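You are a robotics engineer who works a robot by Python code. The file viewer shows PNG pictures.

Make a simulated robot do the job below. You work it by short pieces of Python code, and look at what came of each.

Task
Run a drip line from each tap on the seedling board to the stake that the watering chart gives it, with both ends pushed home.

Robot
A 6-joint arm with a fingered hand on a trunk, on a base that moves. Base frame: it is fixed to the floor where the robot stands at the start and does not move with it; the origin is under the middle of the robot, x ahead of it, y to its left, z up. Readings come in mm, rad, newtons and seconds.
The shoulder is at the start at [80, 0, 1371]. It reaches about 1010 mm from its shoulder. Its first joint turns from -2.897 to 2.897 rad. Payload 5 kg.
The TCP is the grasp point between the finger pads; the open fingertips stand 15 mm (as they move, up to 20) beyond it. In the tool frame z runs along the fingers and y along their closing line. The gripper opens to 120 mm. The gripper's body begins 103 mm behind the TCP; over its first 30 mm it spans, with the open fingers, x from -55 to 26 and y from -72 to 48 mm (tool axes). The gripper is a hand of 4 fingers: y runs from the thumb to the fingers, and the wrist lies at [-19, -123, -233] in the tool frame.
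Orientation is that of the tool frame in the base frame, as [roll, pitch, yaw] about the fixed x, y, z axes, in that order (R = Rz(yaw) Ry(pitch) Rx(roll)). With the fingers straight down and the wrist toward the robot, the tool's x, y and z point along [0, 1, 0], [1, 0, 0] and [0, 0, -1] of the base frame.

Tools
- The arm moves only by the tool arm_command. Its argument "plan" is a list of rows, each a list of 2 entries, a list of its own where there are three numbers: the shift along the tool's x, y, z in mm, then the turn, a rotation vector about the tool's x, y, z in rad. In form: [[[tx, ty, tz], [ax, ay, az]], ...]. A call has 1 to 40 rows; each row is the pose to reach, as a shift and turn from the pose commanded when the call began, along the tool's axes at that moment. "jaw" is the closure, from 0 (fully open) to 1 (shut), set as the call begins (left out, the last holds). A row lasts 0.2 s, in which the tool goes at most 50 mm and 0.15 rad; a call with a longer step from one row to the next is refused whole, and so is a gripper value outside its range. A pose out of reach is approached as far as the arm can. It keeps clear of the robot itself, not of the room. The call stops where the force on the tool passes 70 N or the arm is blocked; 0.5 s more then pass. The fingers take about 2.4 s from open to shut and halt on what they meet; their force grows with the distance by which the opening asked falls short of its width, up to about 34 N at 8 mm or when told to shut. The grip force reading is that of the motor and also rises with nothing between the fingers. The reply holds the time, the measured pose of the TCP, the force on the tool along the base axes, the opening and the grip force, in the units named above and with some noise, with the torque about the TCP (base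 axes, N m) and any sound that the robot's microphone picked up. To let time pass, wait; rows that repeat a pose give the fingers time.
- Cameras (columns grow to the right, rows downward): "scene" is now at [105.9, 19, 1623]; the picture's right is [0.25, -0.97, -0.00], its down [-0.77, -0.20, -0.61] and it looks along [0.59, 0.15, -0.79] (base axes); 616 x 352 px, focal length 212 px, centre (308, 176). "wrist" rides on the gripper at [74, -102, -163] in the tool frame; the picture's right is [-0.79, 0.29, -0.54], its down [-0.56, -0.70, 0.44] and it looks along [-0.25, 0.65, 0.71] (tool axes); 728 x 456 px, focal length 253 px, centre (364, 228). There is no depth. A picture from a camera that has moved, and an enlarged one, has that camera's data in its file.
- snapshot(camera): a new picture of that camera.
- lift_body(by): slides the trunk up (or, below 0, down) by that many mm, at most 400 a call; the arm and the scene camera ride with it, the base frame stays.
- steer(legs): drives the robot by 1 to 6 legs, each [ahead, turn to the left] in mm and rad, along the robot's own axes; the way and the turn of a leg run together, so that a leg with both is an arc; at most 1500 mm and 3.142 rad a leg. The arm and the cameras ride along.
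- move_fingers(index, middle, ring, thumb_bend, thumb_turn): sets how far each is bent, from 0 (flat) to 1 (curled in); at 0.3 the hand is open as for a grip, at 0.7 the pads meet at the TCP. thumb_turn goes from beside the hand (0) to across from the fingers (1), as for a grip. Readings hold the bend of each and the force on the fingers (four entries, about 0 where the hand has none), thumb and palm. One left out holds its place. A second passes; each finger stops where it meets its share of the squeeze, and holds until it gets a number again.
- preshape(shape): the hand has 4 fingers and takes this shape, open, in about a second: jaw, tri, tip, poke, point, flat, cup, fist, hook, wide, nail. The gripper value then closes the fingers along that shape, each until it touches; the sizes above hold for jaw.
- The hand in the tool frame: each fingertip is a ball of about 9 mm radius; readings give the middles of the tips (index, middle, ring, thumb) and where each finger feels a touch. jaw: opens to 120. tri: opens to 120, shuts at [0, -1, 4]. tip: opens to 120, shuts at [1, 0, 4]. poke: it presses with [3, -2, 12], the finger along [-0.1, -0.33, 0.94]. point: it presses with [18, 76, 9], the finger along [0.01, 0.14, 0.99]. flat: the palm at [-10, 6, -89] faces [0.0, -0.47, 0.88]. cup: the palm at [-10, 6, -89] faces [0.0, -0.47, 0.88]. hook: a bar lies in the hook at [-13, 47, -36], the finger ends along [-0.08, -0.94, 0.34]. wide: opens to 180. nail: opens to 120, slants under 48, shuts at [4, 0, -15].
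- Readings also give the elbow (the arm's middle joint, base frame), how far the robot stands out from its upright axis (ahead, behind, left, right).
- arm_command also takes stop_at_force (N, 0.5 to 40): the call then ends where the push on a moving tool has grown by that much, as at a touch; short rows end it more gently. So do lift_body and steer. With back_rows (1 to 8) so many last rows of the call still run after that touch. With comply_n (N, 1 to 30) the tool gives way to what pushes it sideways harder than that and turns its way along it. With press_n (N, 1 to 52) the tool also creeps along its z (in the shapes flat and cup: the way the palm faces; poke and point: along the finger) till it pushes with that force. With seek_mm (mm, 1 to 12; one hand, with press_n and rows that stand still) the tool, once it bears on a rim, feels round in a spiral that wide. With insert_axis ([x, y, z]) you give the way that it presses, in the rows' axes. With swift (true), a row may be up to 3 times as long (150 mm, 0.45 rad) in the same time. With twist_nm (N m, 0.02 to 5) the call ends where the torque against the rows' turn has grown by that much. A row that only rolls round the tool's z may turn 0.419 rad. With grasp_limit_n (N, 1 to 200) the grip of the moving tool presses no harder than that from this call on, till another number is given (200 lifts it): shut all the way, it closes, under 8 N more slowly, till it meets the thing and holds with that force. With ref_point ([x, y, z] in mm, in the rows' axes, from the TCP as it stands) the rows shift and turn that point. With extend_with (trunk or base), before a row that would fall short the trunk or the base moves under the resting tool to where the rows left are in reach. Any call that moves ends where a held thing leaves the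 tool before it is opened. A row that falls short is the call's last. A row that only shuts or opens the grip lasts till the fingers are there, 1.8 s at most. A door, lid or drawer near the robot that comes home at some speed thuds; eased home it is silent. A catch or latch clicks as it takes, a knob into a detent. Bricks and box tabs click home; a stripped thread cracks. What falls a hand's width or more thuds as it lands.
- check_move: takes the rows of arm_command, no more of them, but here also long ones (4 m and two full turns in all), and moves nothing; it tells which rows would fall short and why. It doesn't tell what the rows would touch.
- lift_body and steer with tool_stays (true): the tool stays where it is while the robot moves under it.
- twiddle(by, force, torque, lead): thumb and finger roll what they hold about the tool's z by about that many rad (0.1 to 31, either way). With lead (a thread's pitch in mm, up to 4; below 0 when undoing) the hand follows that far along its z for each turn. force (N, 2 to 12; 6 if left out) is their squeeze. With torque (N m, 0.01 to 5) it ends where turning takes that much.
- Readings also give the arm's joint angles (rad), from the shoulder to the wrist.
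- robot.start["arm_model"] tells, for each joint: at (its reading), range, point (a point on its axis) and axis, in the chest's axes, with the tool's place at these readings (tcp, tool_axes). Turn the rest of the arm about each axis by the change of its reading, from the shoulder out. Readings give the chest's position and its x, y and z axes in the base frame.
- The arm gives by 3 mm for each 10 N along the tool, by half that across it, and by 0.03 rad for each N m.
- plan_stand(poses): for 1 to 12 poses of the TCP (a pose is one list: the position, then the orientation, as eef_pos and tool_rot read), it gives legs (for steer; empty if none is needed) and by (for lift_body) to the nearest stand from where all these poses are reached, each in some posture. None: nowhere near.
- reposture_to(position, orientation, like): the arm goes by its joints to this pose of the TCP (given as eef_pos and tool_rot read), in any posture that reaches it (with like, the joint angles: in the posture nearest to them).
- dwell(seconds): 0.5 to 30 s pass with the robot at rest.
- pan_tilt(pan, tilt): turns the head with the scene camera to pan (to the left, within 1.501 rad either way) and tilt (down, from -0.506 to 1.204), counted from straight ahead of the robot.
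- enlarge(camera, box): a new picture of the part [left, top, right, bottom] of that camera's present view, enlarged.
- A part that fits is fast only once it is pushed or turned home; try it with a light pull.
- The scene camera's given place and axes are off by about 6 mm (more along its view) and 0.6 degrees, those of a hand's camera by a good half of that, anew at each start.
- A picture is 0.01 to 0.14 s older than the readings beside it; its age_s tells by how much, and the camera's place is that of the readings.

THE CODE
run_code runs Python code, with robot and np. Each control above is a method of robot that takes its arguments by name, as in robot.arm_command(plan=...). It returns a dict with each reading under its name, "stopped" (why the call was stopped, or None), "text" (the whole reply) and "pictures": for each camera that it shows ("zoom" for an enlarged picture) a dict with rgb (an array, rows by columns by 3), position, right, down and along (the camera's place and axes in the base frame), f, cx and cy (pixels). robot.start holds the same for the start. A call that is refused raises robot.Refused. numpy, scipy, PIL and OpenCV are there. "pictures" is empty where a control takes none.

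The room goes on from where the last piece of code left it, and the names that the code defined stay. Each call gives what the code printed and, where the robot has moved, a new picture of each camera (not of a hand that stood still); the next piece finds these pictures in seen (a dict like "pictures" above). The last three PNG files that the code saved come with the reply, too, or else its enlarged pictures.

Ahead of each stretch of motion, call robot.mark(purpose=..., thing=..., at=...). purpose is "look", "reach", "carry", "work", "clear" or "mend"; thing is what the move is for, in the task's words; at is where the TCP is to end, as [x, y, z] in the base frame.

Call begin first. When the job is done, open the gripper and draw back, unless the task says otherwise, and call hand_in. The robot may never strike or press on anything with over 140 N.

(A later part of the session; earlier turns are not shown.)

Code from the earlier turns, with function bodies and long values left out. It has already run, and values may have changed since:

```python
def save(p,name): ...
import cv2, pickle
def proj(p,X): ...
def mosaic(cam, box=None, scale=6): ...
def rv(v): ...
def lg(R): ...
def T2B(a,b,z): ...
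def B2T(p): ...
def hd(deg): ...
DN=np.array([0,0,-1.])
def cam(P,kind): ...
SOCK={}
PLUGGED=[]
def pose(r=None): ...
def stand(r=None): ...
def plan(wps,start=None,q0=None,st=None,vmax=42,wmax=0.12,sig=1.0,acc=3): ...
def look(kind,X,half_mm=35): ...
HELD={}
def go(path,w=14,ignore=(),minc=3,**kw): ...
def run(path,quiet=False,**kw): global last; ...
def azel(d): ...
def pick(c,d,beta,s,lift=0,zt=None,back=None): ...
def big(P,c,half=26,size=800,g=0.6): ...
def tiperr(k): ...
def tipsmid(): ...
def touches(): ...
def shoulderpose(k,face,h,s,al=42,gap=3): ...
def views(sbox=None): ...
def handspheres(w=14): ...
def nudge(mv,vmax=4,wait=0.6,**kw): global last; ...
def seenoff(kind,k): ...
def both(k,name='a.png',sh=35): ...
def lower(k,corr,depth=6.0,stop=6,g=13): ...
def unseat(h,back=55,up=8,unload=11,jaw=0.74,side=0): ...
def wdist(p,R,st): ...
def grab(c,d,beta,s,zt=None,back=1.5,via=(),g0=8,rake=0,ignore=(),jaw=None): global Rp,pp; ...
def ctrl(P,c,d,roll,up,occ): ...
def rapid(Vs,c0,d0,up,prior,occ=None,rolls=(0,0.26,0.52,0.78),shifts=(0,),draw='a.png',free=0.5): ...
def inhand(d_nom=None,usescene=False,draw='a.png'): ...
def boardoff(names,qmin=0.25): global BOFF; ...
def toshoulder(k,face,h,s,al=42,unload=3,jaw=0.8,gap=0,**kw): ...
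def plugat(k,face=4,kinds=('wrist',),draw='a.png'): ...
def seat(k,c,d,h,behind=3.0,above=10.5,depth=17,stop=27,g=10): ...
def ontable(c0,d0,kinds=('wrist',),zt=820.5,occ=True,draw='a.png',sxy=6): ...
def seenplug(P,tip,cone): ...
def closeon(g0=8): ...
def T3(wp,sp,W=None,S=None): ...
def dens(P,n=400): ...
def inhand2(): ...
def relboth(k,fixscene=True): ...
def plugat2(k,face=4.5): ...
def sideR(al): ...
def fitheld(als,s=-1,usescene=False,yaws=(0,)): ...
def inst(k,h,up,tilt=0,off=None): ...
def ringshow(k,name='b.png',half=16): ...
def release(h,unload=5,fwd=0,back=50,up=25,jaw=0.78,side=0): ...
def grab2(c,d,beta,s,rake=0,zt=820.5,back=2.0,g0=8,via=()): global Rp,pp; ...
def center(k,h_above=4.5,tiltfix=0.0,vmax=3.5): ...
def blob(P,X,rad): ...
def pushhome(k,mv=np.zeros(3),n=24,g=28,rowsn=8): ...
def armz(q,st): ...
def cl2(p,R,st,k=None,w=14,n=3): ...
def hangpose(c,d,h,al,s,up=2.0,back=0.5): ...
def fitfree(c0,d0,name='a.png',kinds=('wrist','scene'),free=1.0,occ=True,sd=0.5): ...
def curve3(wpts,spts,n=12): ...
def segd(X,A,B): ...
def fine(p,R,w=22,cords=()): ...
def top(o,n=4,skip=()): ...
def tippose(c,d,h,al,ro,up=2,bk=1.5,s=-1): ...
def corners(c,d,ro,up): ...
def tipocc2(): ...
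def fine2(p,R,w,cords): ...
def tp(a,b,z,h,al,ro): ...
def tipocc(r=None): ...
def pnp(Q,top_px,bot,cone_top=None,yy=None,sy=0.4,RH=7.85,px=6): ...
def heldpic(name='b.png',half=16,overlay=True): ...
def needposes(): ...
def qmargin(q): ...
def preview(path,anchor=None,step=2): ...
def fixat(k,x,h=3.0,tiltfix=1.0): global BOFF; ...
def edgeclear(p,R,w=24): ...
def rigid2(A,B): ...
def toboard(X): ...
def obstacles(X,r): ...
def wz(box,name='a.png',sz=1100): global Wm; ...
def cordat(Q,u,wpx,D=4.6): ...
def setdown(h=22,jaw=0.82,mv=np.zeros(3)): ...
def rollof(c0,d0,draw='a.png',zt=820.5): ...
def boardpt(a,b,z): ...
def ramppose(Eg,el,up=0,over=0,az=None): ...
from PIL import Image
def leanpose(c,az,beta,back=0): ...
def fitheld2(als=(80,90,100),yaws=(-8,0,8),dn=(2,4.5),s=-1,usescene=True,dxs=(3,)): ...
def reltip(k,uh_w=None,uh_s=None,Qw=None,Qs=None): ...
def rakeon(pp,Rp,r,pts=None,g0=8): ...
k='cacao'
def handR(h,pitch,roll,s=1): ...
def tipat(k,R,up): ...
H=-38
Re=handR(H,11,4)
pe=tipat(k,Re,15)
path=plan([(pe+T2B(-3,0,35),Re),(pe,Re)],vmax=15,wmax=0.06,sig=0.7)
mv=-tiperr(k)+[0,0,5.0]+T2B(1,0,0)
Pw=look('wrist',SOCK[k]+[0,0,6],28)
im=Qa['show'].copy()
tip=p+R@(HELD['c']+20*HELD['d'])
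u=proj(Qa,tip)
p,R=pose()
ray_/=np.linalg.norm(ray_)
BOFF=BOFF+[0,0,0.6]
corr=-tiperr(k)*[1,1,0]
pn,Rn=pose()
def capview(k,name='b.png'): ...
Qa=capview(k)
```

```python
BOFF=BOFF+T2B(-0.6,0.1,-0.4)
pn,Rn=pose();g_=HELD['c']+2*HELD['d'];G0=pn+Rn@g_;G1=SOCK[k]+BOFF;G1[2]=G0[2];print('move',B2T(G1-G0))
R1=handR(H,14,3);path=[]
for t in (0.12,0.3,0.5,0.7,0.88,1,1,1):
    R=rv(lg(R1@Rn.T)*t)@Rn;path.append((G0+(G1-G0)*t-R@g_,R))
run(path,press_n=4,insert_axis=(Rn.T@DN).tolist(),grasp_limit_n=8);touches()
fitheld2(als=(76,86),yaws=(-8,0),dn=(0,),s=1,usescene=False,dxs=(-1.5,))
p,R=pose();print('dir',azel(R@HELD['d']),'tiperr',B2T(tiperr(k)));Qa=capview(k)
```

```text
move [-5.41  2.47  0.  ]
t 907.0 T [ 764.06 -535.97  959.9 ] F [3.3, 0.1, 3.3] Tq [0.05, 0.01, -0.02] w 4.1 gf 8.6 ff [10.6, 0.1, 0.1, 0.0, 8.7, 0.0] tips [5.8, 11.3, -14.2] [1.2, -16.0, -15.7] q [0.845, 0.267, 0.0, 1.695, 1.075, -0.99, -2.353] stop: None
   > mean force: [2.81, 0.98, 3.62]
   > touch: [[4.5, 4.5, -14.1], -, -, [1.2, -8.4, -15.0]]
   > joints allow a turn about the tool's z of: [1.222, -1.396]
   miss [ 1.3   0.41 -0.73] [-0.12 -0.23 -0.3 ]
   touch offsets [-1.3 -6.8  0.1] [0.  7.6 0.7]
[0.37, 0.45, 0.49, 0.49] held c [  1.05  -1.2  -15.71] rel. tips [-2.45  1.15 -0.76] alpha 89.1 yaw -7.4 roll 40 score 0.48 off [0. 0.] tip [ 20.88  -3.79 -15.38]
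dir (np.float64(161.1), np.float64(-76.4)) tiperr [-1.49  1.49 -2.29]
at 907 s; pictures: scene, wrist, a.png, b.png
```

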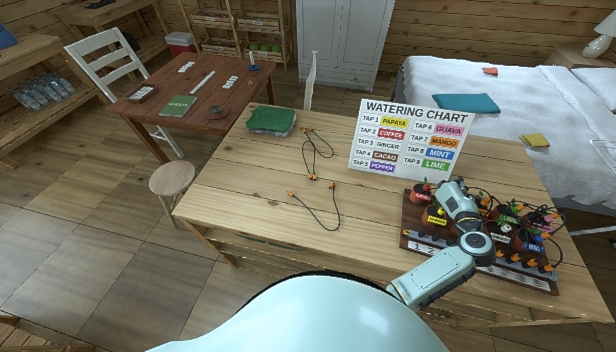

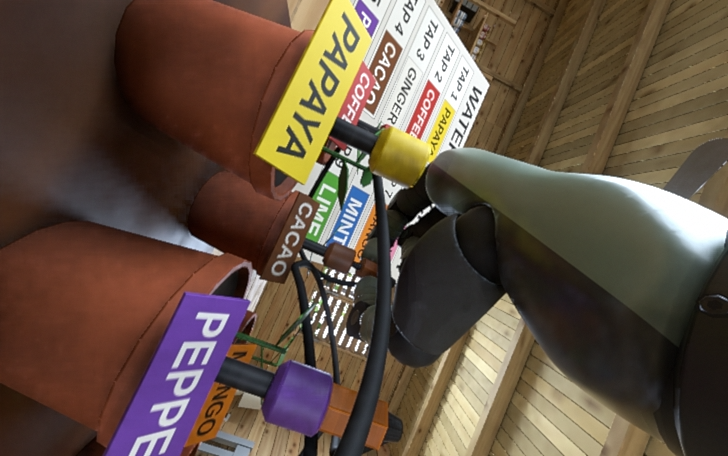

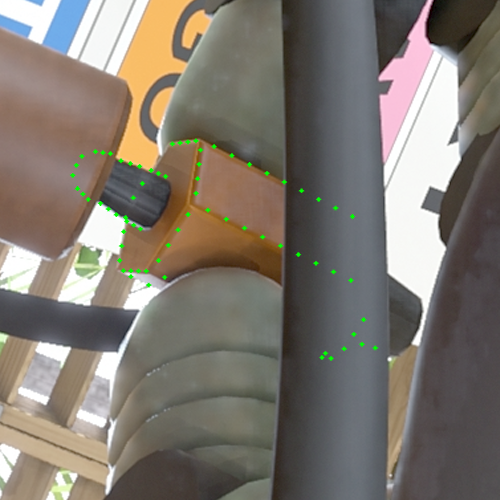

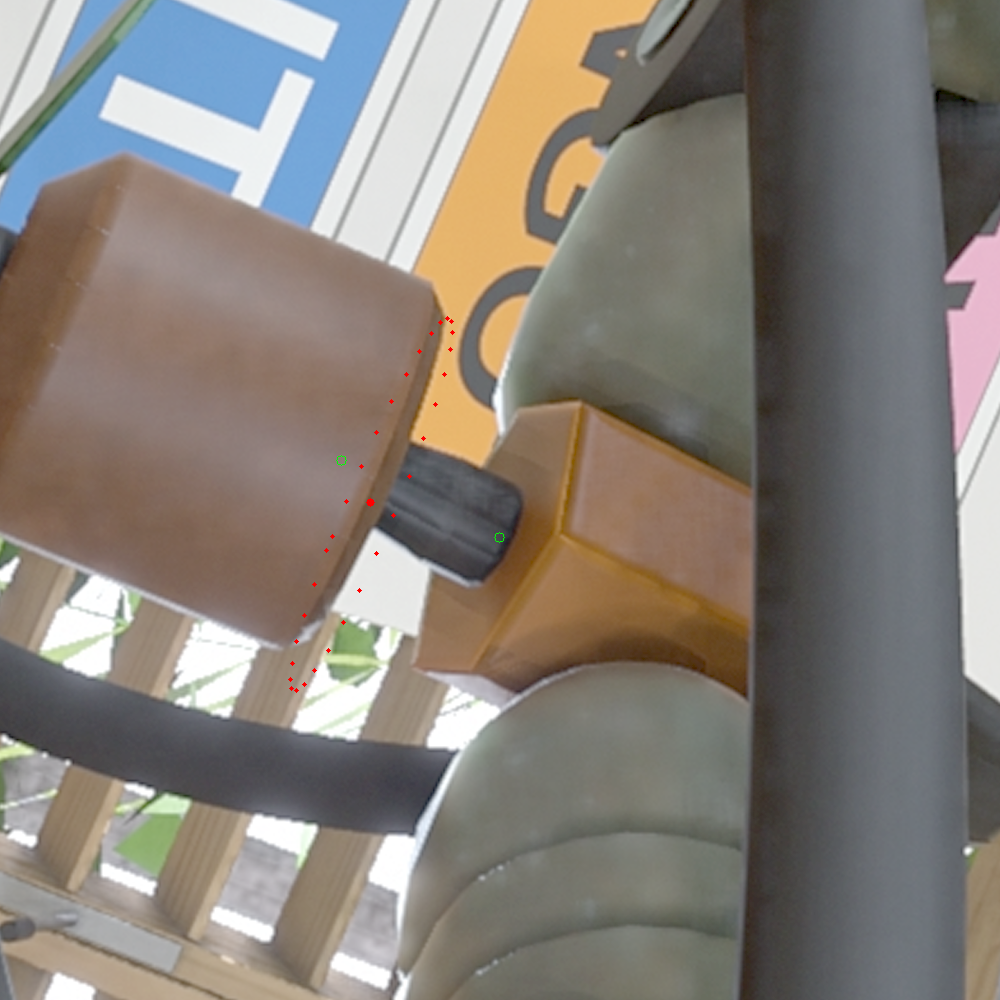

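```python
BOFF=BOFF+T2B(-0.6,1.2,-0.3)
pn,Rn=pose();mv=hd(161)*4.3
run([(pn+mv*t,Rn) for t in (0.15,0.4,0.65,0.88,1,1,1)],press_n=5,insert_axis=(Rn.T@DN).tolist(),grasp_limit_n=8);touches()
fitheld2(als=(72,82),yaws=(-6,2),dn=(0,),s=1,usescene=False,dxs=(-2,))
p,R=pose();print('dir',azel(R@HELD['d']),'tiperr',B2T(tiperr(k)),cl2(p,R,stand(),k=k,w=12));Qa=capview(k)
```

```text
t 908.5 T [ 760.63 -535.38  960.15] F [3.6, 2.0, 4.3] Tq [0.08, 0.0, -0.07] w 4.1 gf 8.0 ff [11.6, 0.0, 0.1, 0.1, 7.9, 0.1] tips [5.4, 11.6, -12.4] [1.2, -16.0, -15.7] q [0.85, 0.258, 0.0, 1.702, 1.079, -0.991, -2.354] stop: None
   > mean force: [3.29, 2.18, 4.53]
   > touch: [[6.1, 4.5, -13.7], -, -, [1.3, -7.5, -15.2]]
   > joints allow a turn about the tool's z of: [1.222, -1.396]
   miss [ 0.64 -0.81  0.25] [0.17 0.02 0.04]
   touch offsets [ 0.7 -7.1 -1.3] [0.1 8.5 0.5]
[0.31, 0.33, 0.43, 0.47] held c [  0.03  -0.58 -15.73] rel. tips [-3.27  1.62 -1.68] alpha 79.7 yaw -5.4 roll 38 score 0.47 off [0. 0.] tip [ 19.62  -2.45 -12.15]
dir (np.float64(175.1), np.float64(-85.8)) tiperr [-0.83 -0.23 -1.2 ] (array([ 0.85,  0.26,  1.69,  1.08, -0.99, -2.36]), [('pepper', 10.2), ('papaya', 14.1), ('coffee', 17.9)])
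at 909 s; pictures: scene, wrist, a.png, b.png
```

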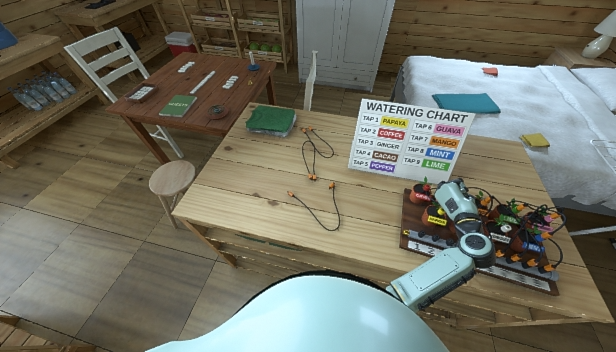

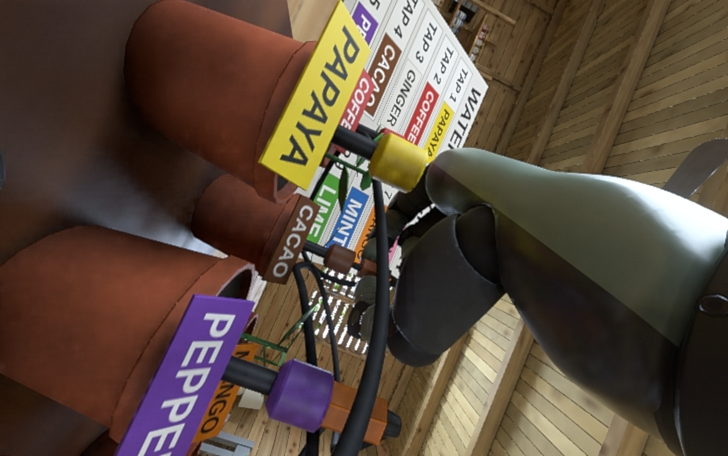

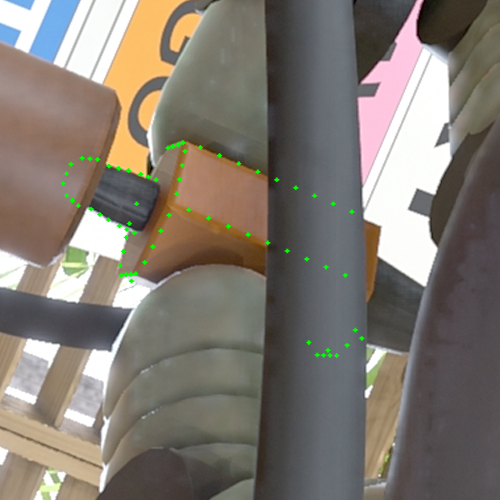

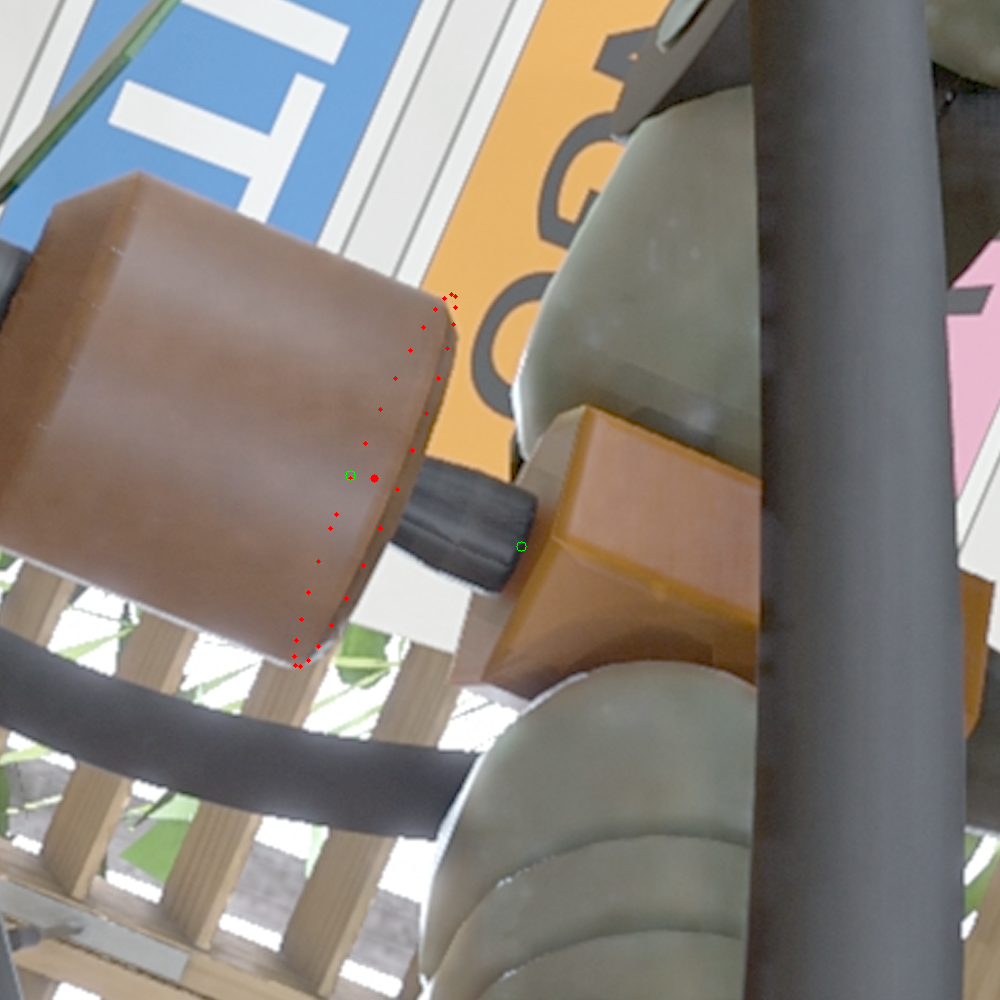

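```python
pn,Rn=pose();mv=T2B(1.2,0.2,0)
run([(pn+mv*t-[0,0,z_],Rn) for t,z_ in ((0.6,0),(1,0),(1,0.5),(1,2),(1,3.5),(1,5),(1,6.5),(1,7),(1,7))],stop_at_force=12,grasp_limit_n=26);touches()
fitheld2(als=(72,82),yaws=(-10,-2),dn=(0,),s=1,usescene=False,dxs=(-3,))
p,R=pose();print('dir',azel(R@HELD['d']),'tiperr',B2T(tiperr(k)),'tips',B2T(tipsmid()-SOCK[k]-BOFF));Qa=capview(k)
```

```text
t 910.6 T [ 760.87 -534.37  955.78] F [4.9, 4.3, 12.2] Tq [0.12, 0.13, -0.09] w 4.2 gf 25.8 ff [25.5, 0.0, 0.1, 0.0, 21.5, 0.0] tips [5.7, 10.6, -14.4] [-2.3, -14.3, -17.0] q [0.846, 0.257, 0.0, 1.693, 1.087, -0.983, -2.368] stop: None
   > touch: [[4.4, 5.5, -14.9], -, -, [-0.9, -6.4, -15.9]]
   > joints allow a turn about the tool's z of: [1.222, -1.396]
   miss [-0.96  0.81  2.63] [ 0.02 -0.24 -0.02]
   touch offsets [-1.3 -5.1 -0.5] [1.4 7.9 1.1]
[0.43, 0.44, 0.45, 0.47] held c [ -1.32   0.24 -17.66] rel. tips [-3.02  2.09 -1.96] alpha 73.5 yaw -12.7 roll 31 score 0.45 off [0. 0.] tip [ 17.39  -4.15 -12.12]
dir (np.float64(-112.5), np.float64(-80.0)) tiperr [-1.23 -0.99 -3.58] tips [-0.17 -0.02 12.61]
at 911 s; pictures: scene, wrist, a.png, b.png
```

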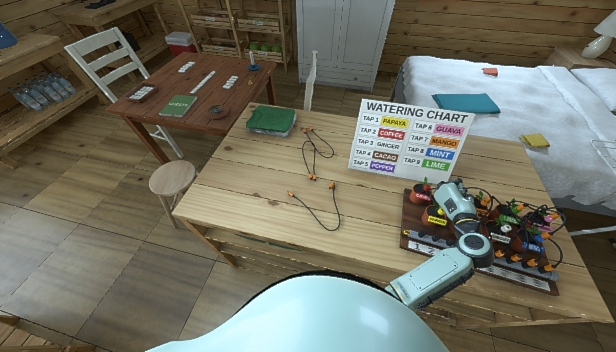

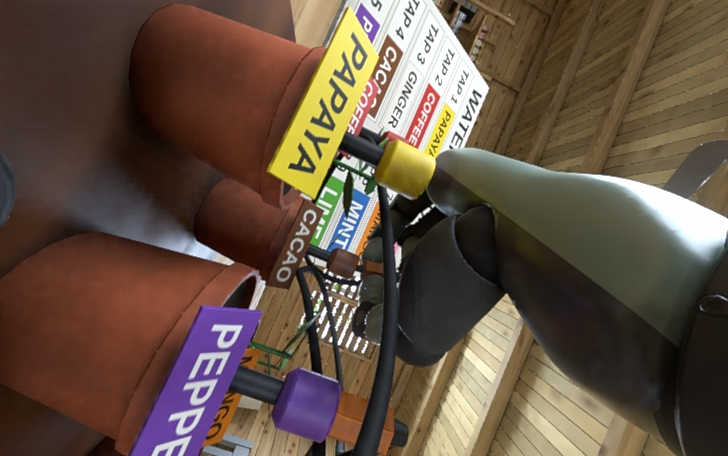

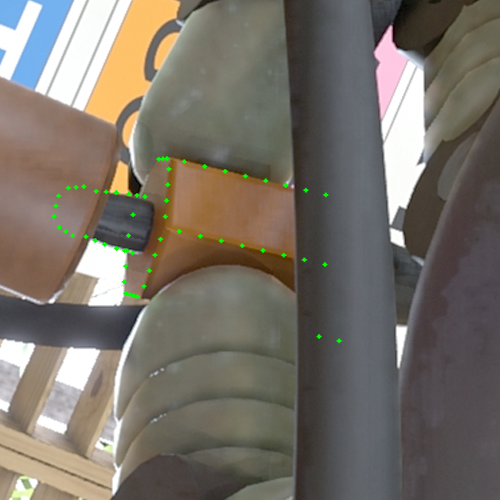

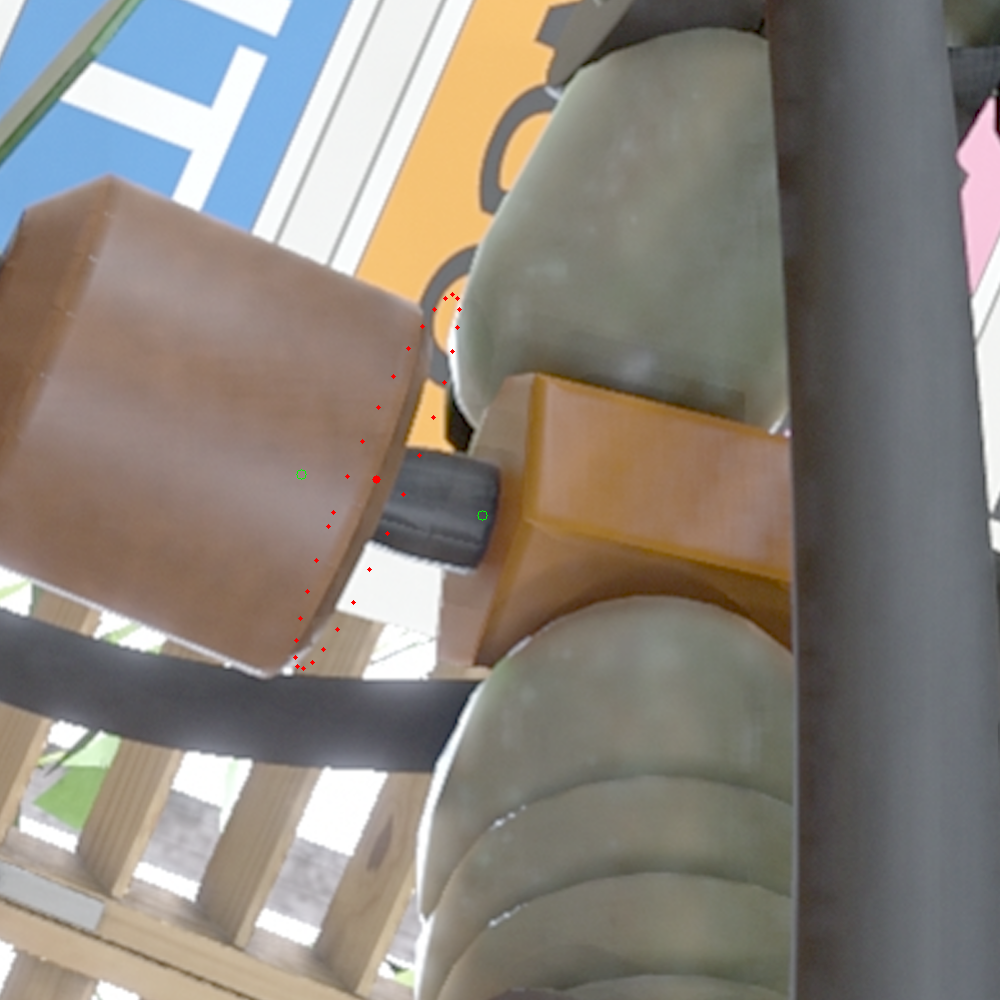

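```python
pn,Rn=pose();d=Rn@HELD['d'];w_=np.cross(d,DN);X0=SOCK[k]+BOFF-[0,0,1.5]
path=[]
for t,z_ in ((0.2,0),(0.5,0.2),(0.8,0.6),(1,1.1),(1,1.6),(1,1.8),(1,1.8)):
    M=rv(w_*t);path.append((X0+M@(pn-X0)+T2B(1.0,0.3,0)*t-[0,0,z_],M@Rn))
print(cl2(*path[-1],stand(),k=k,w=12))
run(path,grasp_limit_n=26);touches()
fitheld2(als=(70,78),yaws=(-18,-10),dn=(0,),s=1,usescene=False,dxs=(-3,))
p,R=pose();print('dir',azel(R@HELD['d']),'tiperr',B2T(tiperr(k)),'tips',B2T(tipsmid()-SOCK[k]-BOFF));Qa=capview(k)
```

```text
(array([ 0.87,  0.27,  1.63,  1.21, -0.97, -2.32]), [('pepper', 8.9), ('papaya', 11.1), ('t3', 19.3)])
t 912.1 T [ 761.95 -536.11  954.12] F [3.8, 2.4, 12.8] Tq [0.07, 0.14, -0.09] w 4.1 gf 26.1 ff [25.6, 0.0, 0.0, 0.0, 22.3, 0.1] tips [5.7, 10.6, -14.4] [-2.3, -14.3, -17.0] q [0.871, 0.265, 0.0, 1.642, 1.204, -0.976, -2.311] stop: None
   > touch: [[4.6, 6.3, -14.7], -, -, [-0.2, -7.6, -15.8]]
   > joints allow a turn about the tool's z of: [1.222, -1.571]
   miss [ 0.87 -0.14  0.77] [-0.22  0.25  0.28]
   touch offsets [-1.1 -4.3 -0.3] [2.1 6.7 1.2]
[0.39, 0.45, 0.49, 0.5] held c [ -0.95   0.01 -17.52] rel. tips [-2.65  1.86 -1.82] alpha 78.2 yaw -13.8 roll 32 score 0.47 off [0. 0.] tip [ 18.07  -4.75 -13.54]
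dir (np.float64(158.2), np.float64(-85.1)) tiperr [-0.87 -0.01 -5.12] tips [ 0.75 -2.17 11.42]
at 912 s; pictures: scene, wrist, a.png, b.png
```

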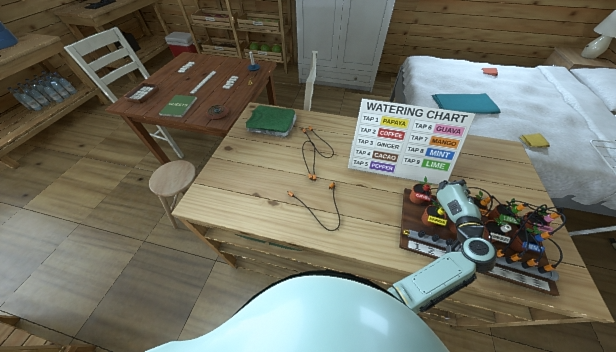

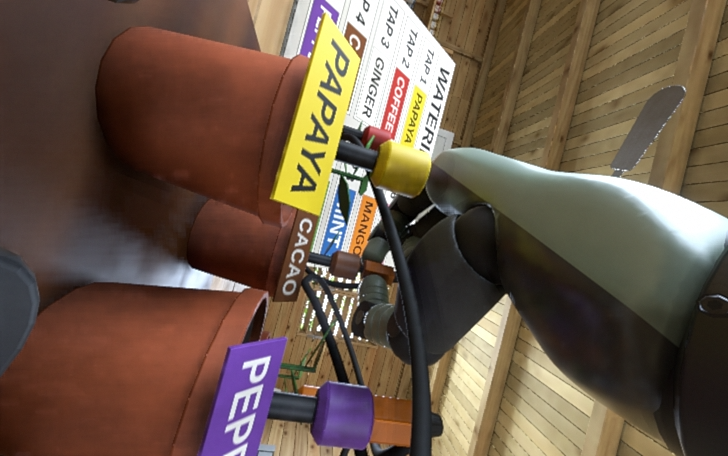

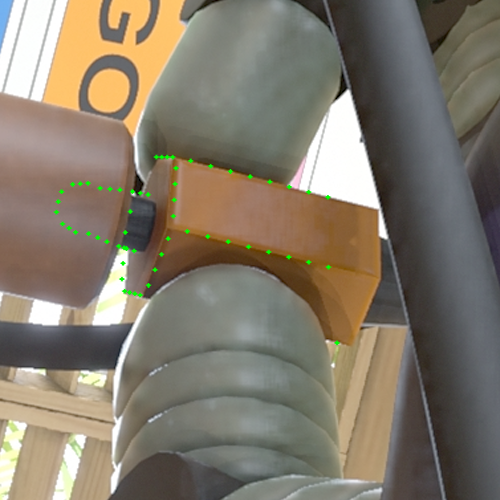

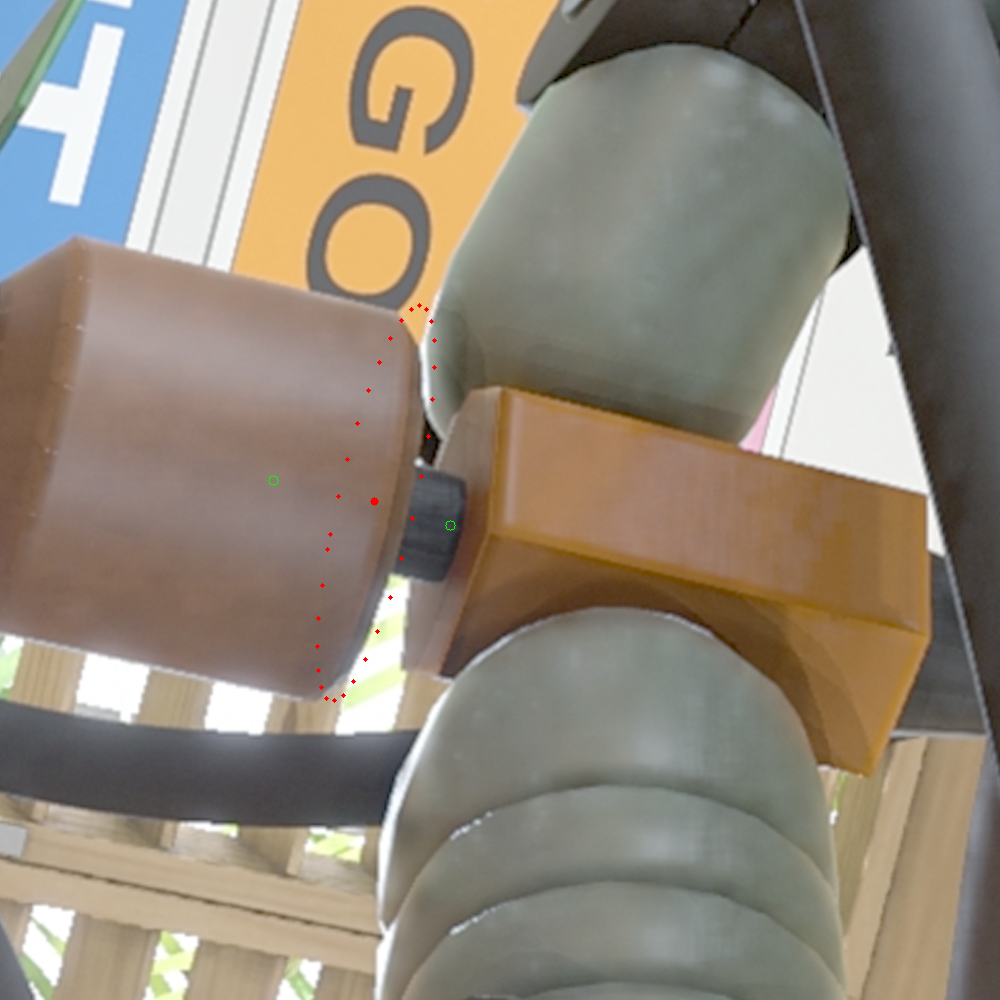

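```python
print(cl2(*shoulderpose(k,4,H,1,al=42,gap=0),stand(),k=k,w=24))
toshoulder(k,4,H,1,al=42,unload=4,jaw=0.8,gap=0)
c,d=plugat(k,4)
W,Sm=views([380,130,540,270])
```

```text
(array([ 0.84,  0.57,  1.6 ,  0.8 , -1.55, -1.74]), [('pepper', 29.6), ('mango', 47.1), ('coffee', 54.3)])
rows 10 ikerr 0.0 margin 0.46 dq 0.10 min|j6| 1.00 wd 577 qend [ 0.84  0.56  1.6   0.8  -1.55 -1.75] [('leaf pepper', (0, 0)), ('pepper', (8, 1)), ('leaf cacao', (10, 0)), ('papaya', (14, 0))]
t 915.8 T [ 757.05 -532.79  972.  ] F [-0.6, 0.5, 1.0] Tq [-0.02, -0.01, 0.01] w 25.3 gf 0.1 ff [0.0, 0.1, 0.0, 0.0, 0.0, 0.0] tips [3.6, 21.9, -14.9] [2.9, -21.6, -16.5] q [0.834, 0.555, 0.0, 1.623, 0.789, -1.55, -1.731] stop: None
   > joints allow a turn about the tool's z of: [3.84, -1.047]
   miss [-1.81  0.63 -1.14] [ 0.07  0.08 -0.32]
tips mid [-0.87  1.02 36.4 ]
   plug at cacao face [-0.64 -0.81  4.6 ] top [-2.93 -2.15 34.48] score 0.74
at 916 s; pictures: scene, wrist, a.png, w.png, s.png
```

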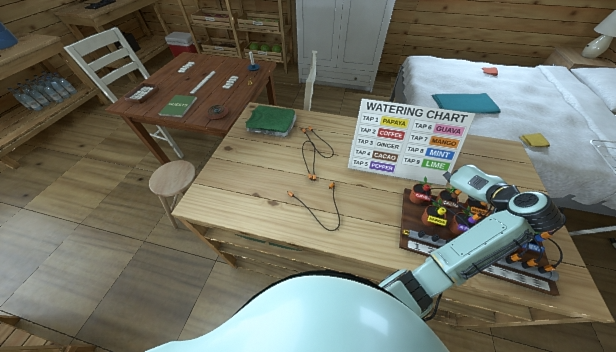

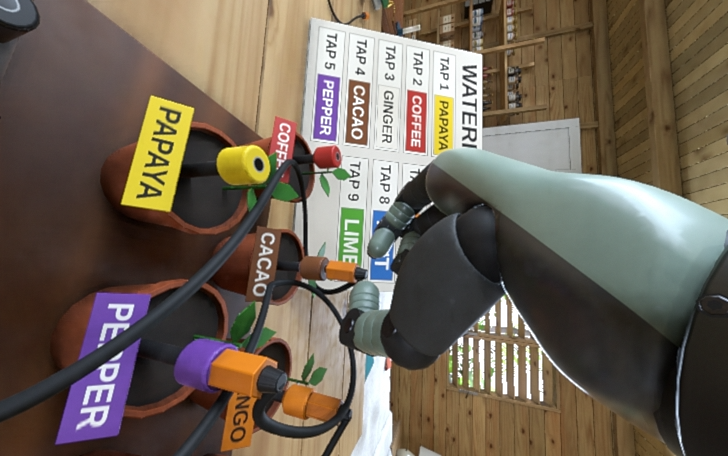

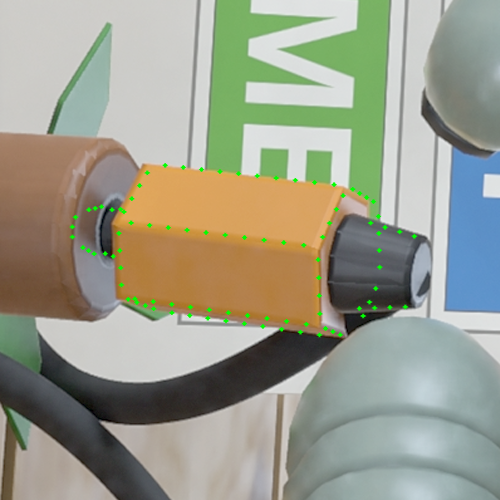

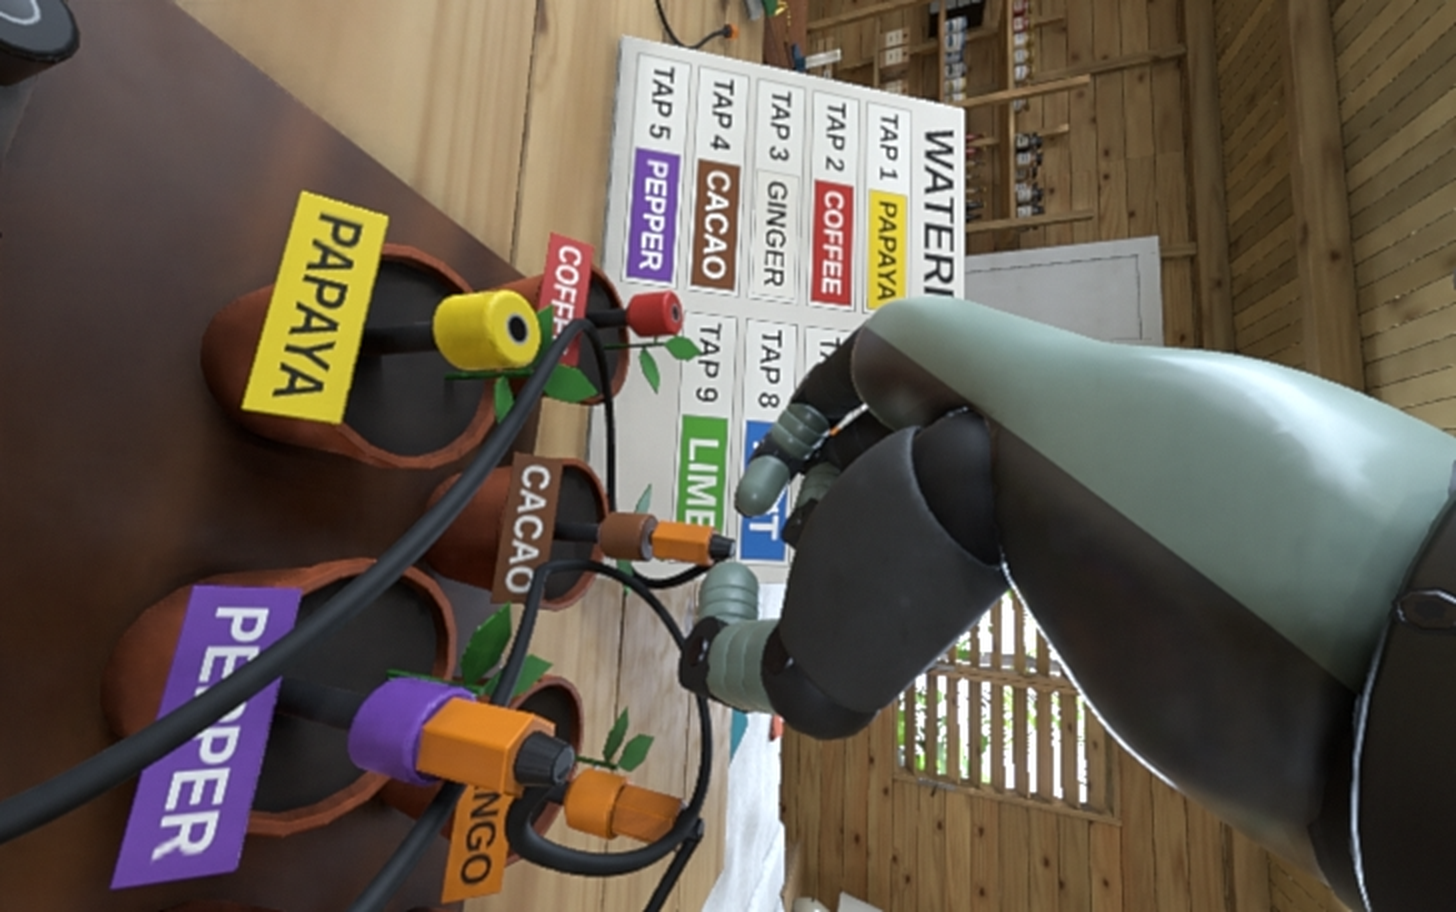

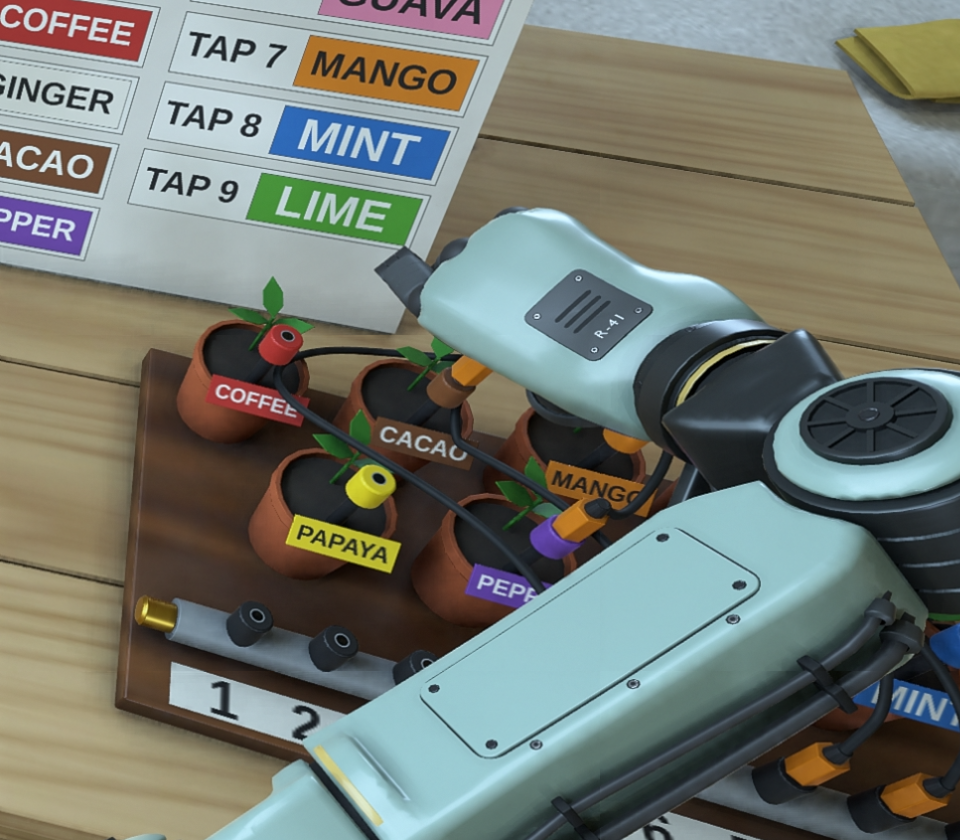

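```python
sn=seat(k,c,d,H); print(sn); Qa=capview(k)
```

```text
move [-4.61 -1.44  0.57]
tips mid [-4.64  0.01 37.47] 2.0 [3.2, 0.0, 0.1, 0.1, 2.8, 0.1]
   touch offsets [ 1.4 -6.4  6.9] [1.2 7.6 9.9]
t 920.0 T [ 755.02 -531.41  967.82] F [-1.5, -1.4, 18.7] Tq [0.12, 0.14, -0.01] w 3.5 gf 10.1 ff [18.5, 0.1, 0.0, 0.1, 13.1, 0.1] tips [5.4, 10.6, -15.2] [1.3, -10.4, -16.0] q [0.836, 0.543, 0.0, 1.618, 0.794, -1.532, -1.749] stop: None
   > mean force: [-1.46, -1.05, 18.8]
   > touch: [[6.4, 4.7, -7.1], -, -, [6.5, -4.3, -6.6]]
   > joints allow a turn about the tool's z of: [4.014, -1.047]
   > heard: snap
   miss [-0.76  1.02 11.36] [ 0.04 -0.46 -0.17]
tips mid [-3.01  2.43 31.95]
True
at 920 s; pictures: scene, wrist, b.png
```

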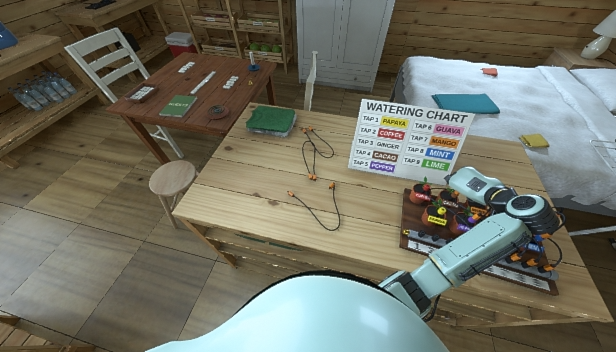

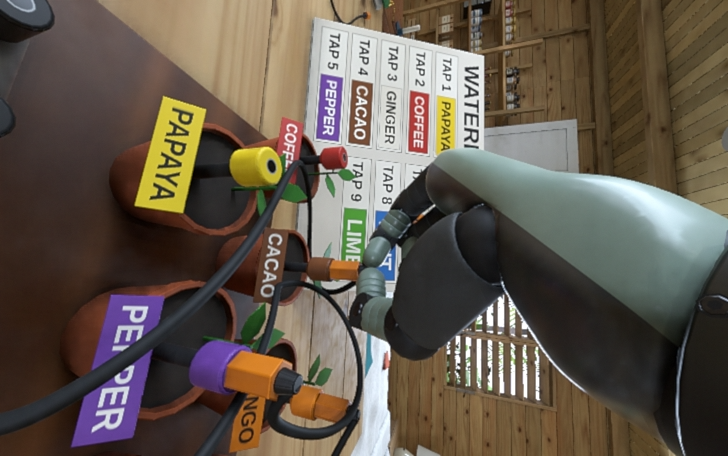

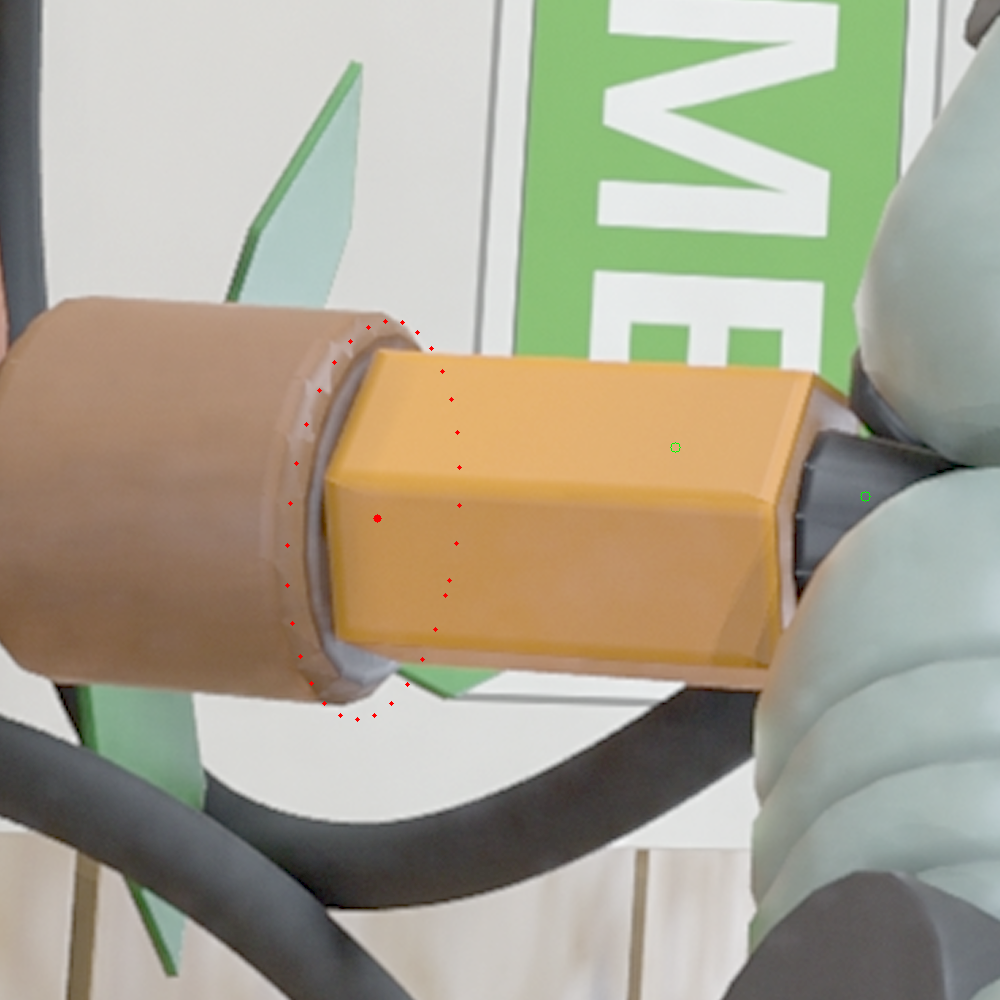

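```python
PLUGGED.append('cacao')
Sm=cam(mosaic('scene',[270,160,370,240],6),'scene');save(Sm,'s.png')
c,d=ontable(T2B(685,66,827.5),hd(68),kinds=('scene',),occ=False,sxy=15);cW,dW=c.copy(),d.copy()
for s_,be in ((1,14),(-1,5),(-1,22),(-1,40),(-1,55)):
    print(s_,be,cl2(*pick(cW,dW,be,s_,zt=820.5),stand(),k='table',w=26))
```

```text
plug [675.21  66.68 827.8 ] [64.2  1.8] score 0.87 [0. 0.]
1 14 (array([-0.54,  0.05,  1.99, -0.44, -1.48,  1.01]), [('chart', 242.8), ('shirt', 293.1), ('board', 345.2)])
-1 5 (array([-0.25,  0.62,  1.17,  0.61, -2.2 , -2.19]), [('chart', 204.4), ('shirt', 259.0), ('board', 301.3)])
-1 22 (array([-0.16,  0.51,  1.33,  0.8 , -2.12, -2.31]), [('chart', 196.1), ('board', 270.8), ('pipe', 274.0)])
-1 40 (array([-0.07,  0.42,  1.4 ,  0.99, -2.02, -2.49]), [('chart', 190.4), ('pipe', 237.9), ('board', 238.7)])
-1 55 (array([-0.  ,  0.36,  1.39,  1.16, -1.94, -2.69]), [('chart', 171.5), ('pipe', 204.9), ('board', 208.9)])
at 920 s; pictures: s.png, a.png
```

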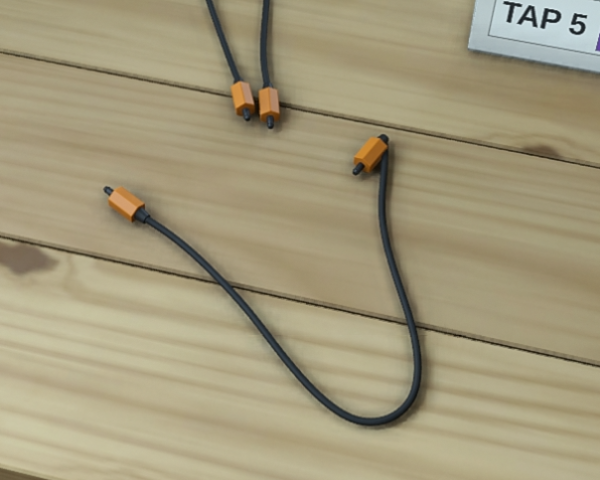

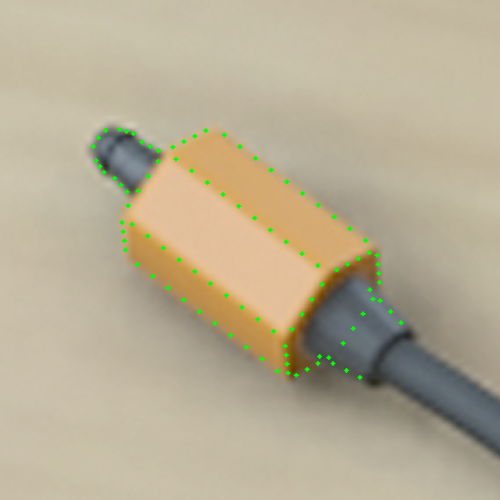

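```python
pn,Rn=pose()
robot.mark(purpose='clear',thing='drip line end',at=(pn-hd(H)*25+[0,0,40]).round().tolist())
run([(pn+[0,0,z_]-hd(H)*b_,Rn) for z_,b_ in ((6,0),(12,0),(13,0),(18,2),(30,9),(46,20))],jaw=0.80,quiet=True)
ph,Rh=pick(cW,dW,14,1,lift=26,zt=820.5)
path=plan([(T2B(715,-470,1040),None),(T2B(690,-300,1020),None),(T2B(680,-30,915),None),(ph,Rh,'j')],vmax=44,wmax=0.135,sig=1.0)
preview(path,step=4)
robot.mark(purpose='reach',thing='drip line end (line for tap 3)',at=(ph-[0,0,26]).round().tolist())
go(path+[path[-1]],w=26)
c,d=ontable(cW,dW);cW,dW=c.copy(),d.copy()
W,Sm=views([380,150,580,290])
```

```text
[ 735. -509. 1010.] wrist [ 540. -518. 1189.] low 1008  barb [158. -53.] [ 0.83  0.52  1.8   0.78 -1.63 -1.6 ]
[ 699. -361. 1027.] wrist [ 501. -342. 1200.] low 1022  barb [123. -45.] [ 0.59  0.27  2.29  0.47 -1.61 -0.94]
[ 686. -198.  980.] wrist [ 503. -201. 1171.] low 977  barb [103. -22.] [ 0.2   0.1   2.42  0.13 -1.59 -0.24]
[680. -41. 915.] wrist [ 518.  -61. 1122.] low 919  barb [89. -3.] [-0.24  0.04  2.3  -0.21 -1.57  0.45]
[676.  64. 843.] wrist [ 527.   58. 1061.] low 847  barb [76.  2.] [-0.55  0.08  2.05 -0.44 -1.56  0.98]
[676.  64. 843.] wrist [ 527.   58. 1061.] low 847  barb [76.  2.] [-0.55  0.08  2.05 -0.44 -1.56  0.98]
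rows 18 ikerr 0.0 margin 0.15 dq 0.18 min|j6| 1.56 wd 527 qend [-0.55  0.08  2.05 -0.44 -1.56  0.98] [('table', (27, 16)), ('cacao', (42, 0)), ('pepper', (50, 0)), ('leaf papaya', (72, 0))]
t 925.5 T [675.14  68.17 843.91] F [0.3, -0.1, -0.7] Tq [-0.03, 0.0, -0.01] w 23.5 gf 0.2 ff [0.0, 0.0, 0.0, 0.1, 0.0, 0.0] tips [4.3, 22.5, -13.9] [2.0, -22.2, -16.5] q [-0.55, 0.079, 0.0, 2.049, -0.442, -1.557, 0.976] stop: None
   > joints allow a turn about the tool's z of: [0.698, -2.618]
   miss [-0.75  3.76  1.28] [ 0.14 -0.11  0.31]
plug [676.13  68.24 829.18] [63.7  0.1] score 0.83 [0. 0.]
at 926 s; pictures: scene, wrist, a.png, w.png, s.png
```

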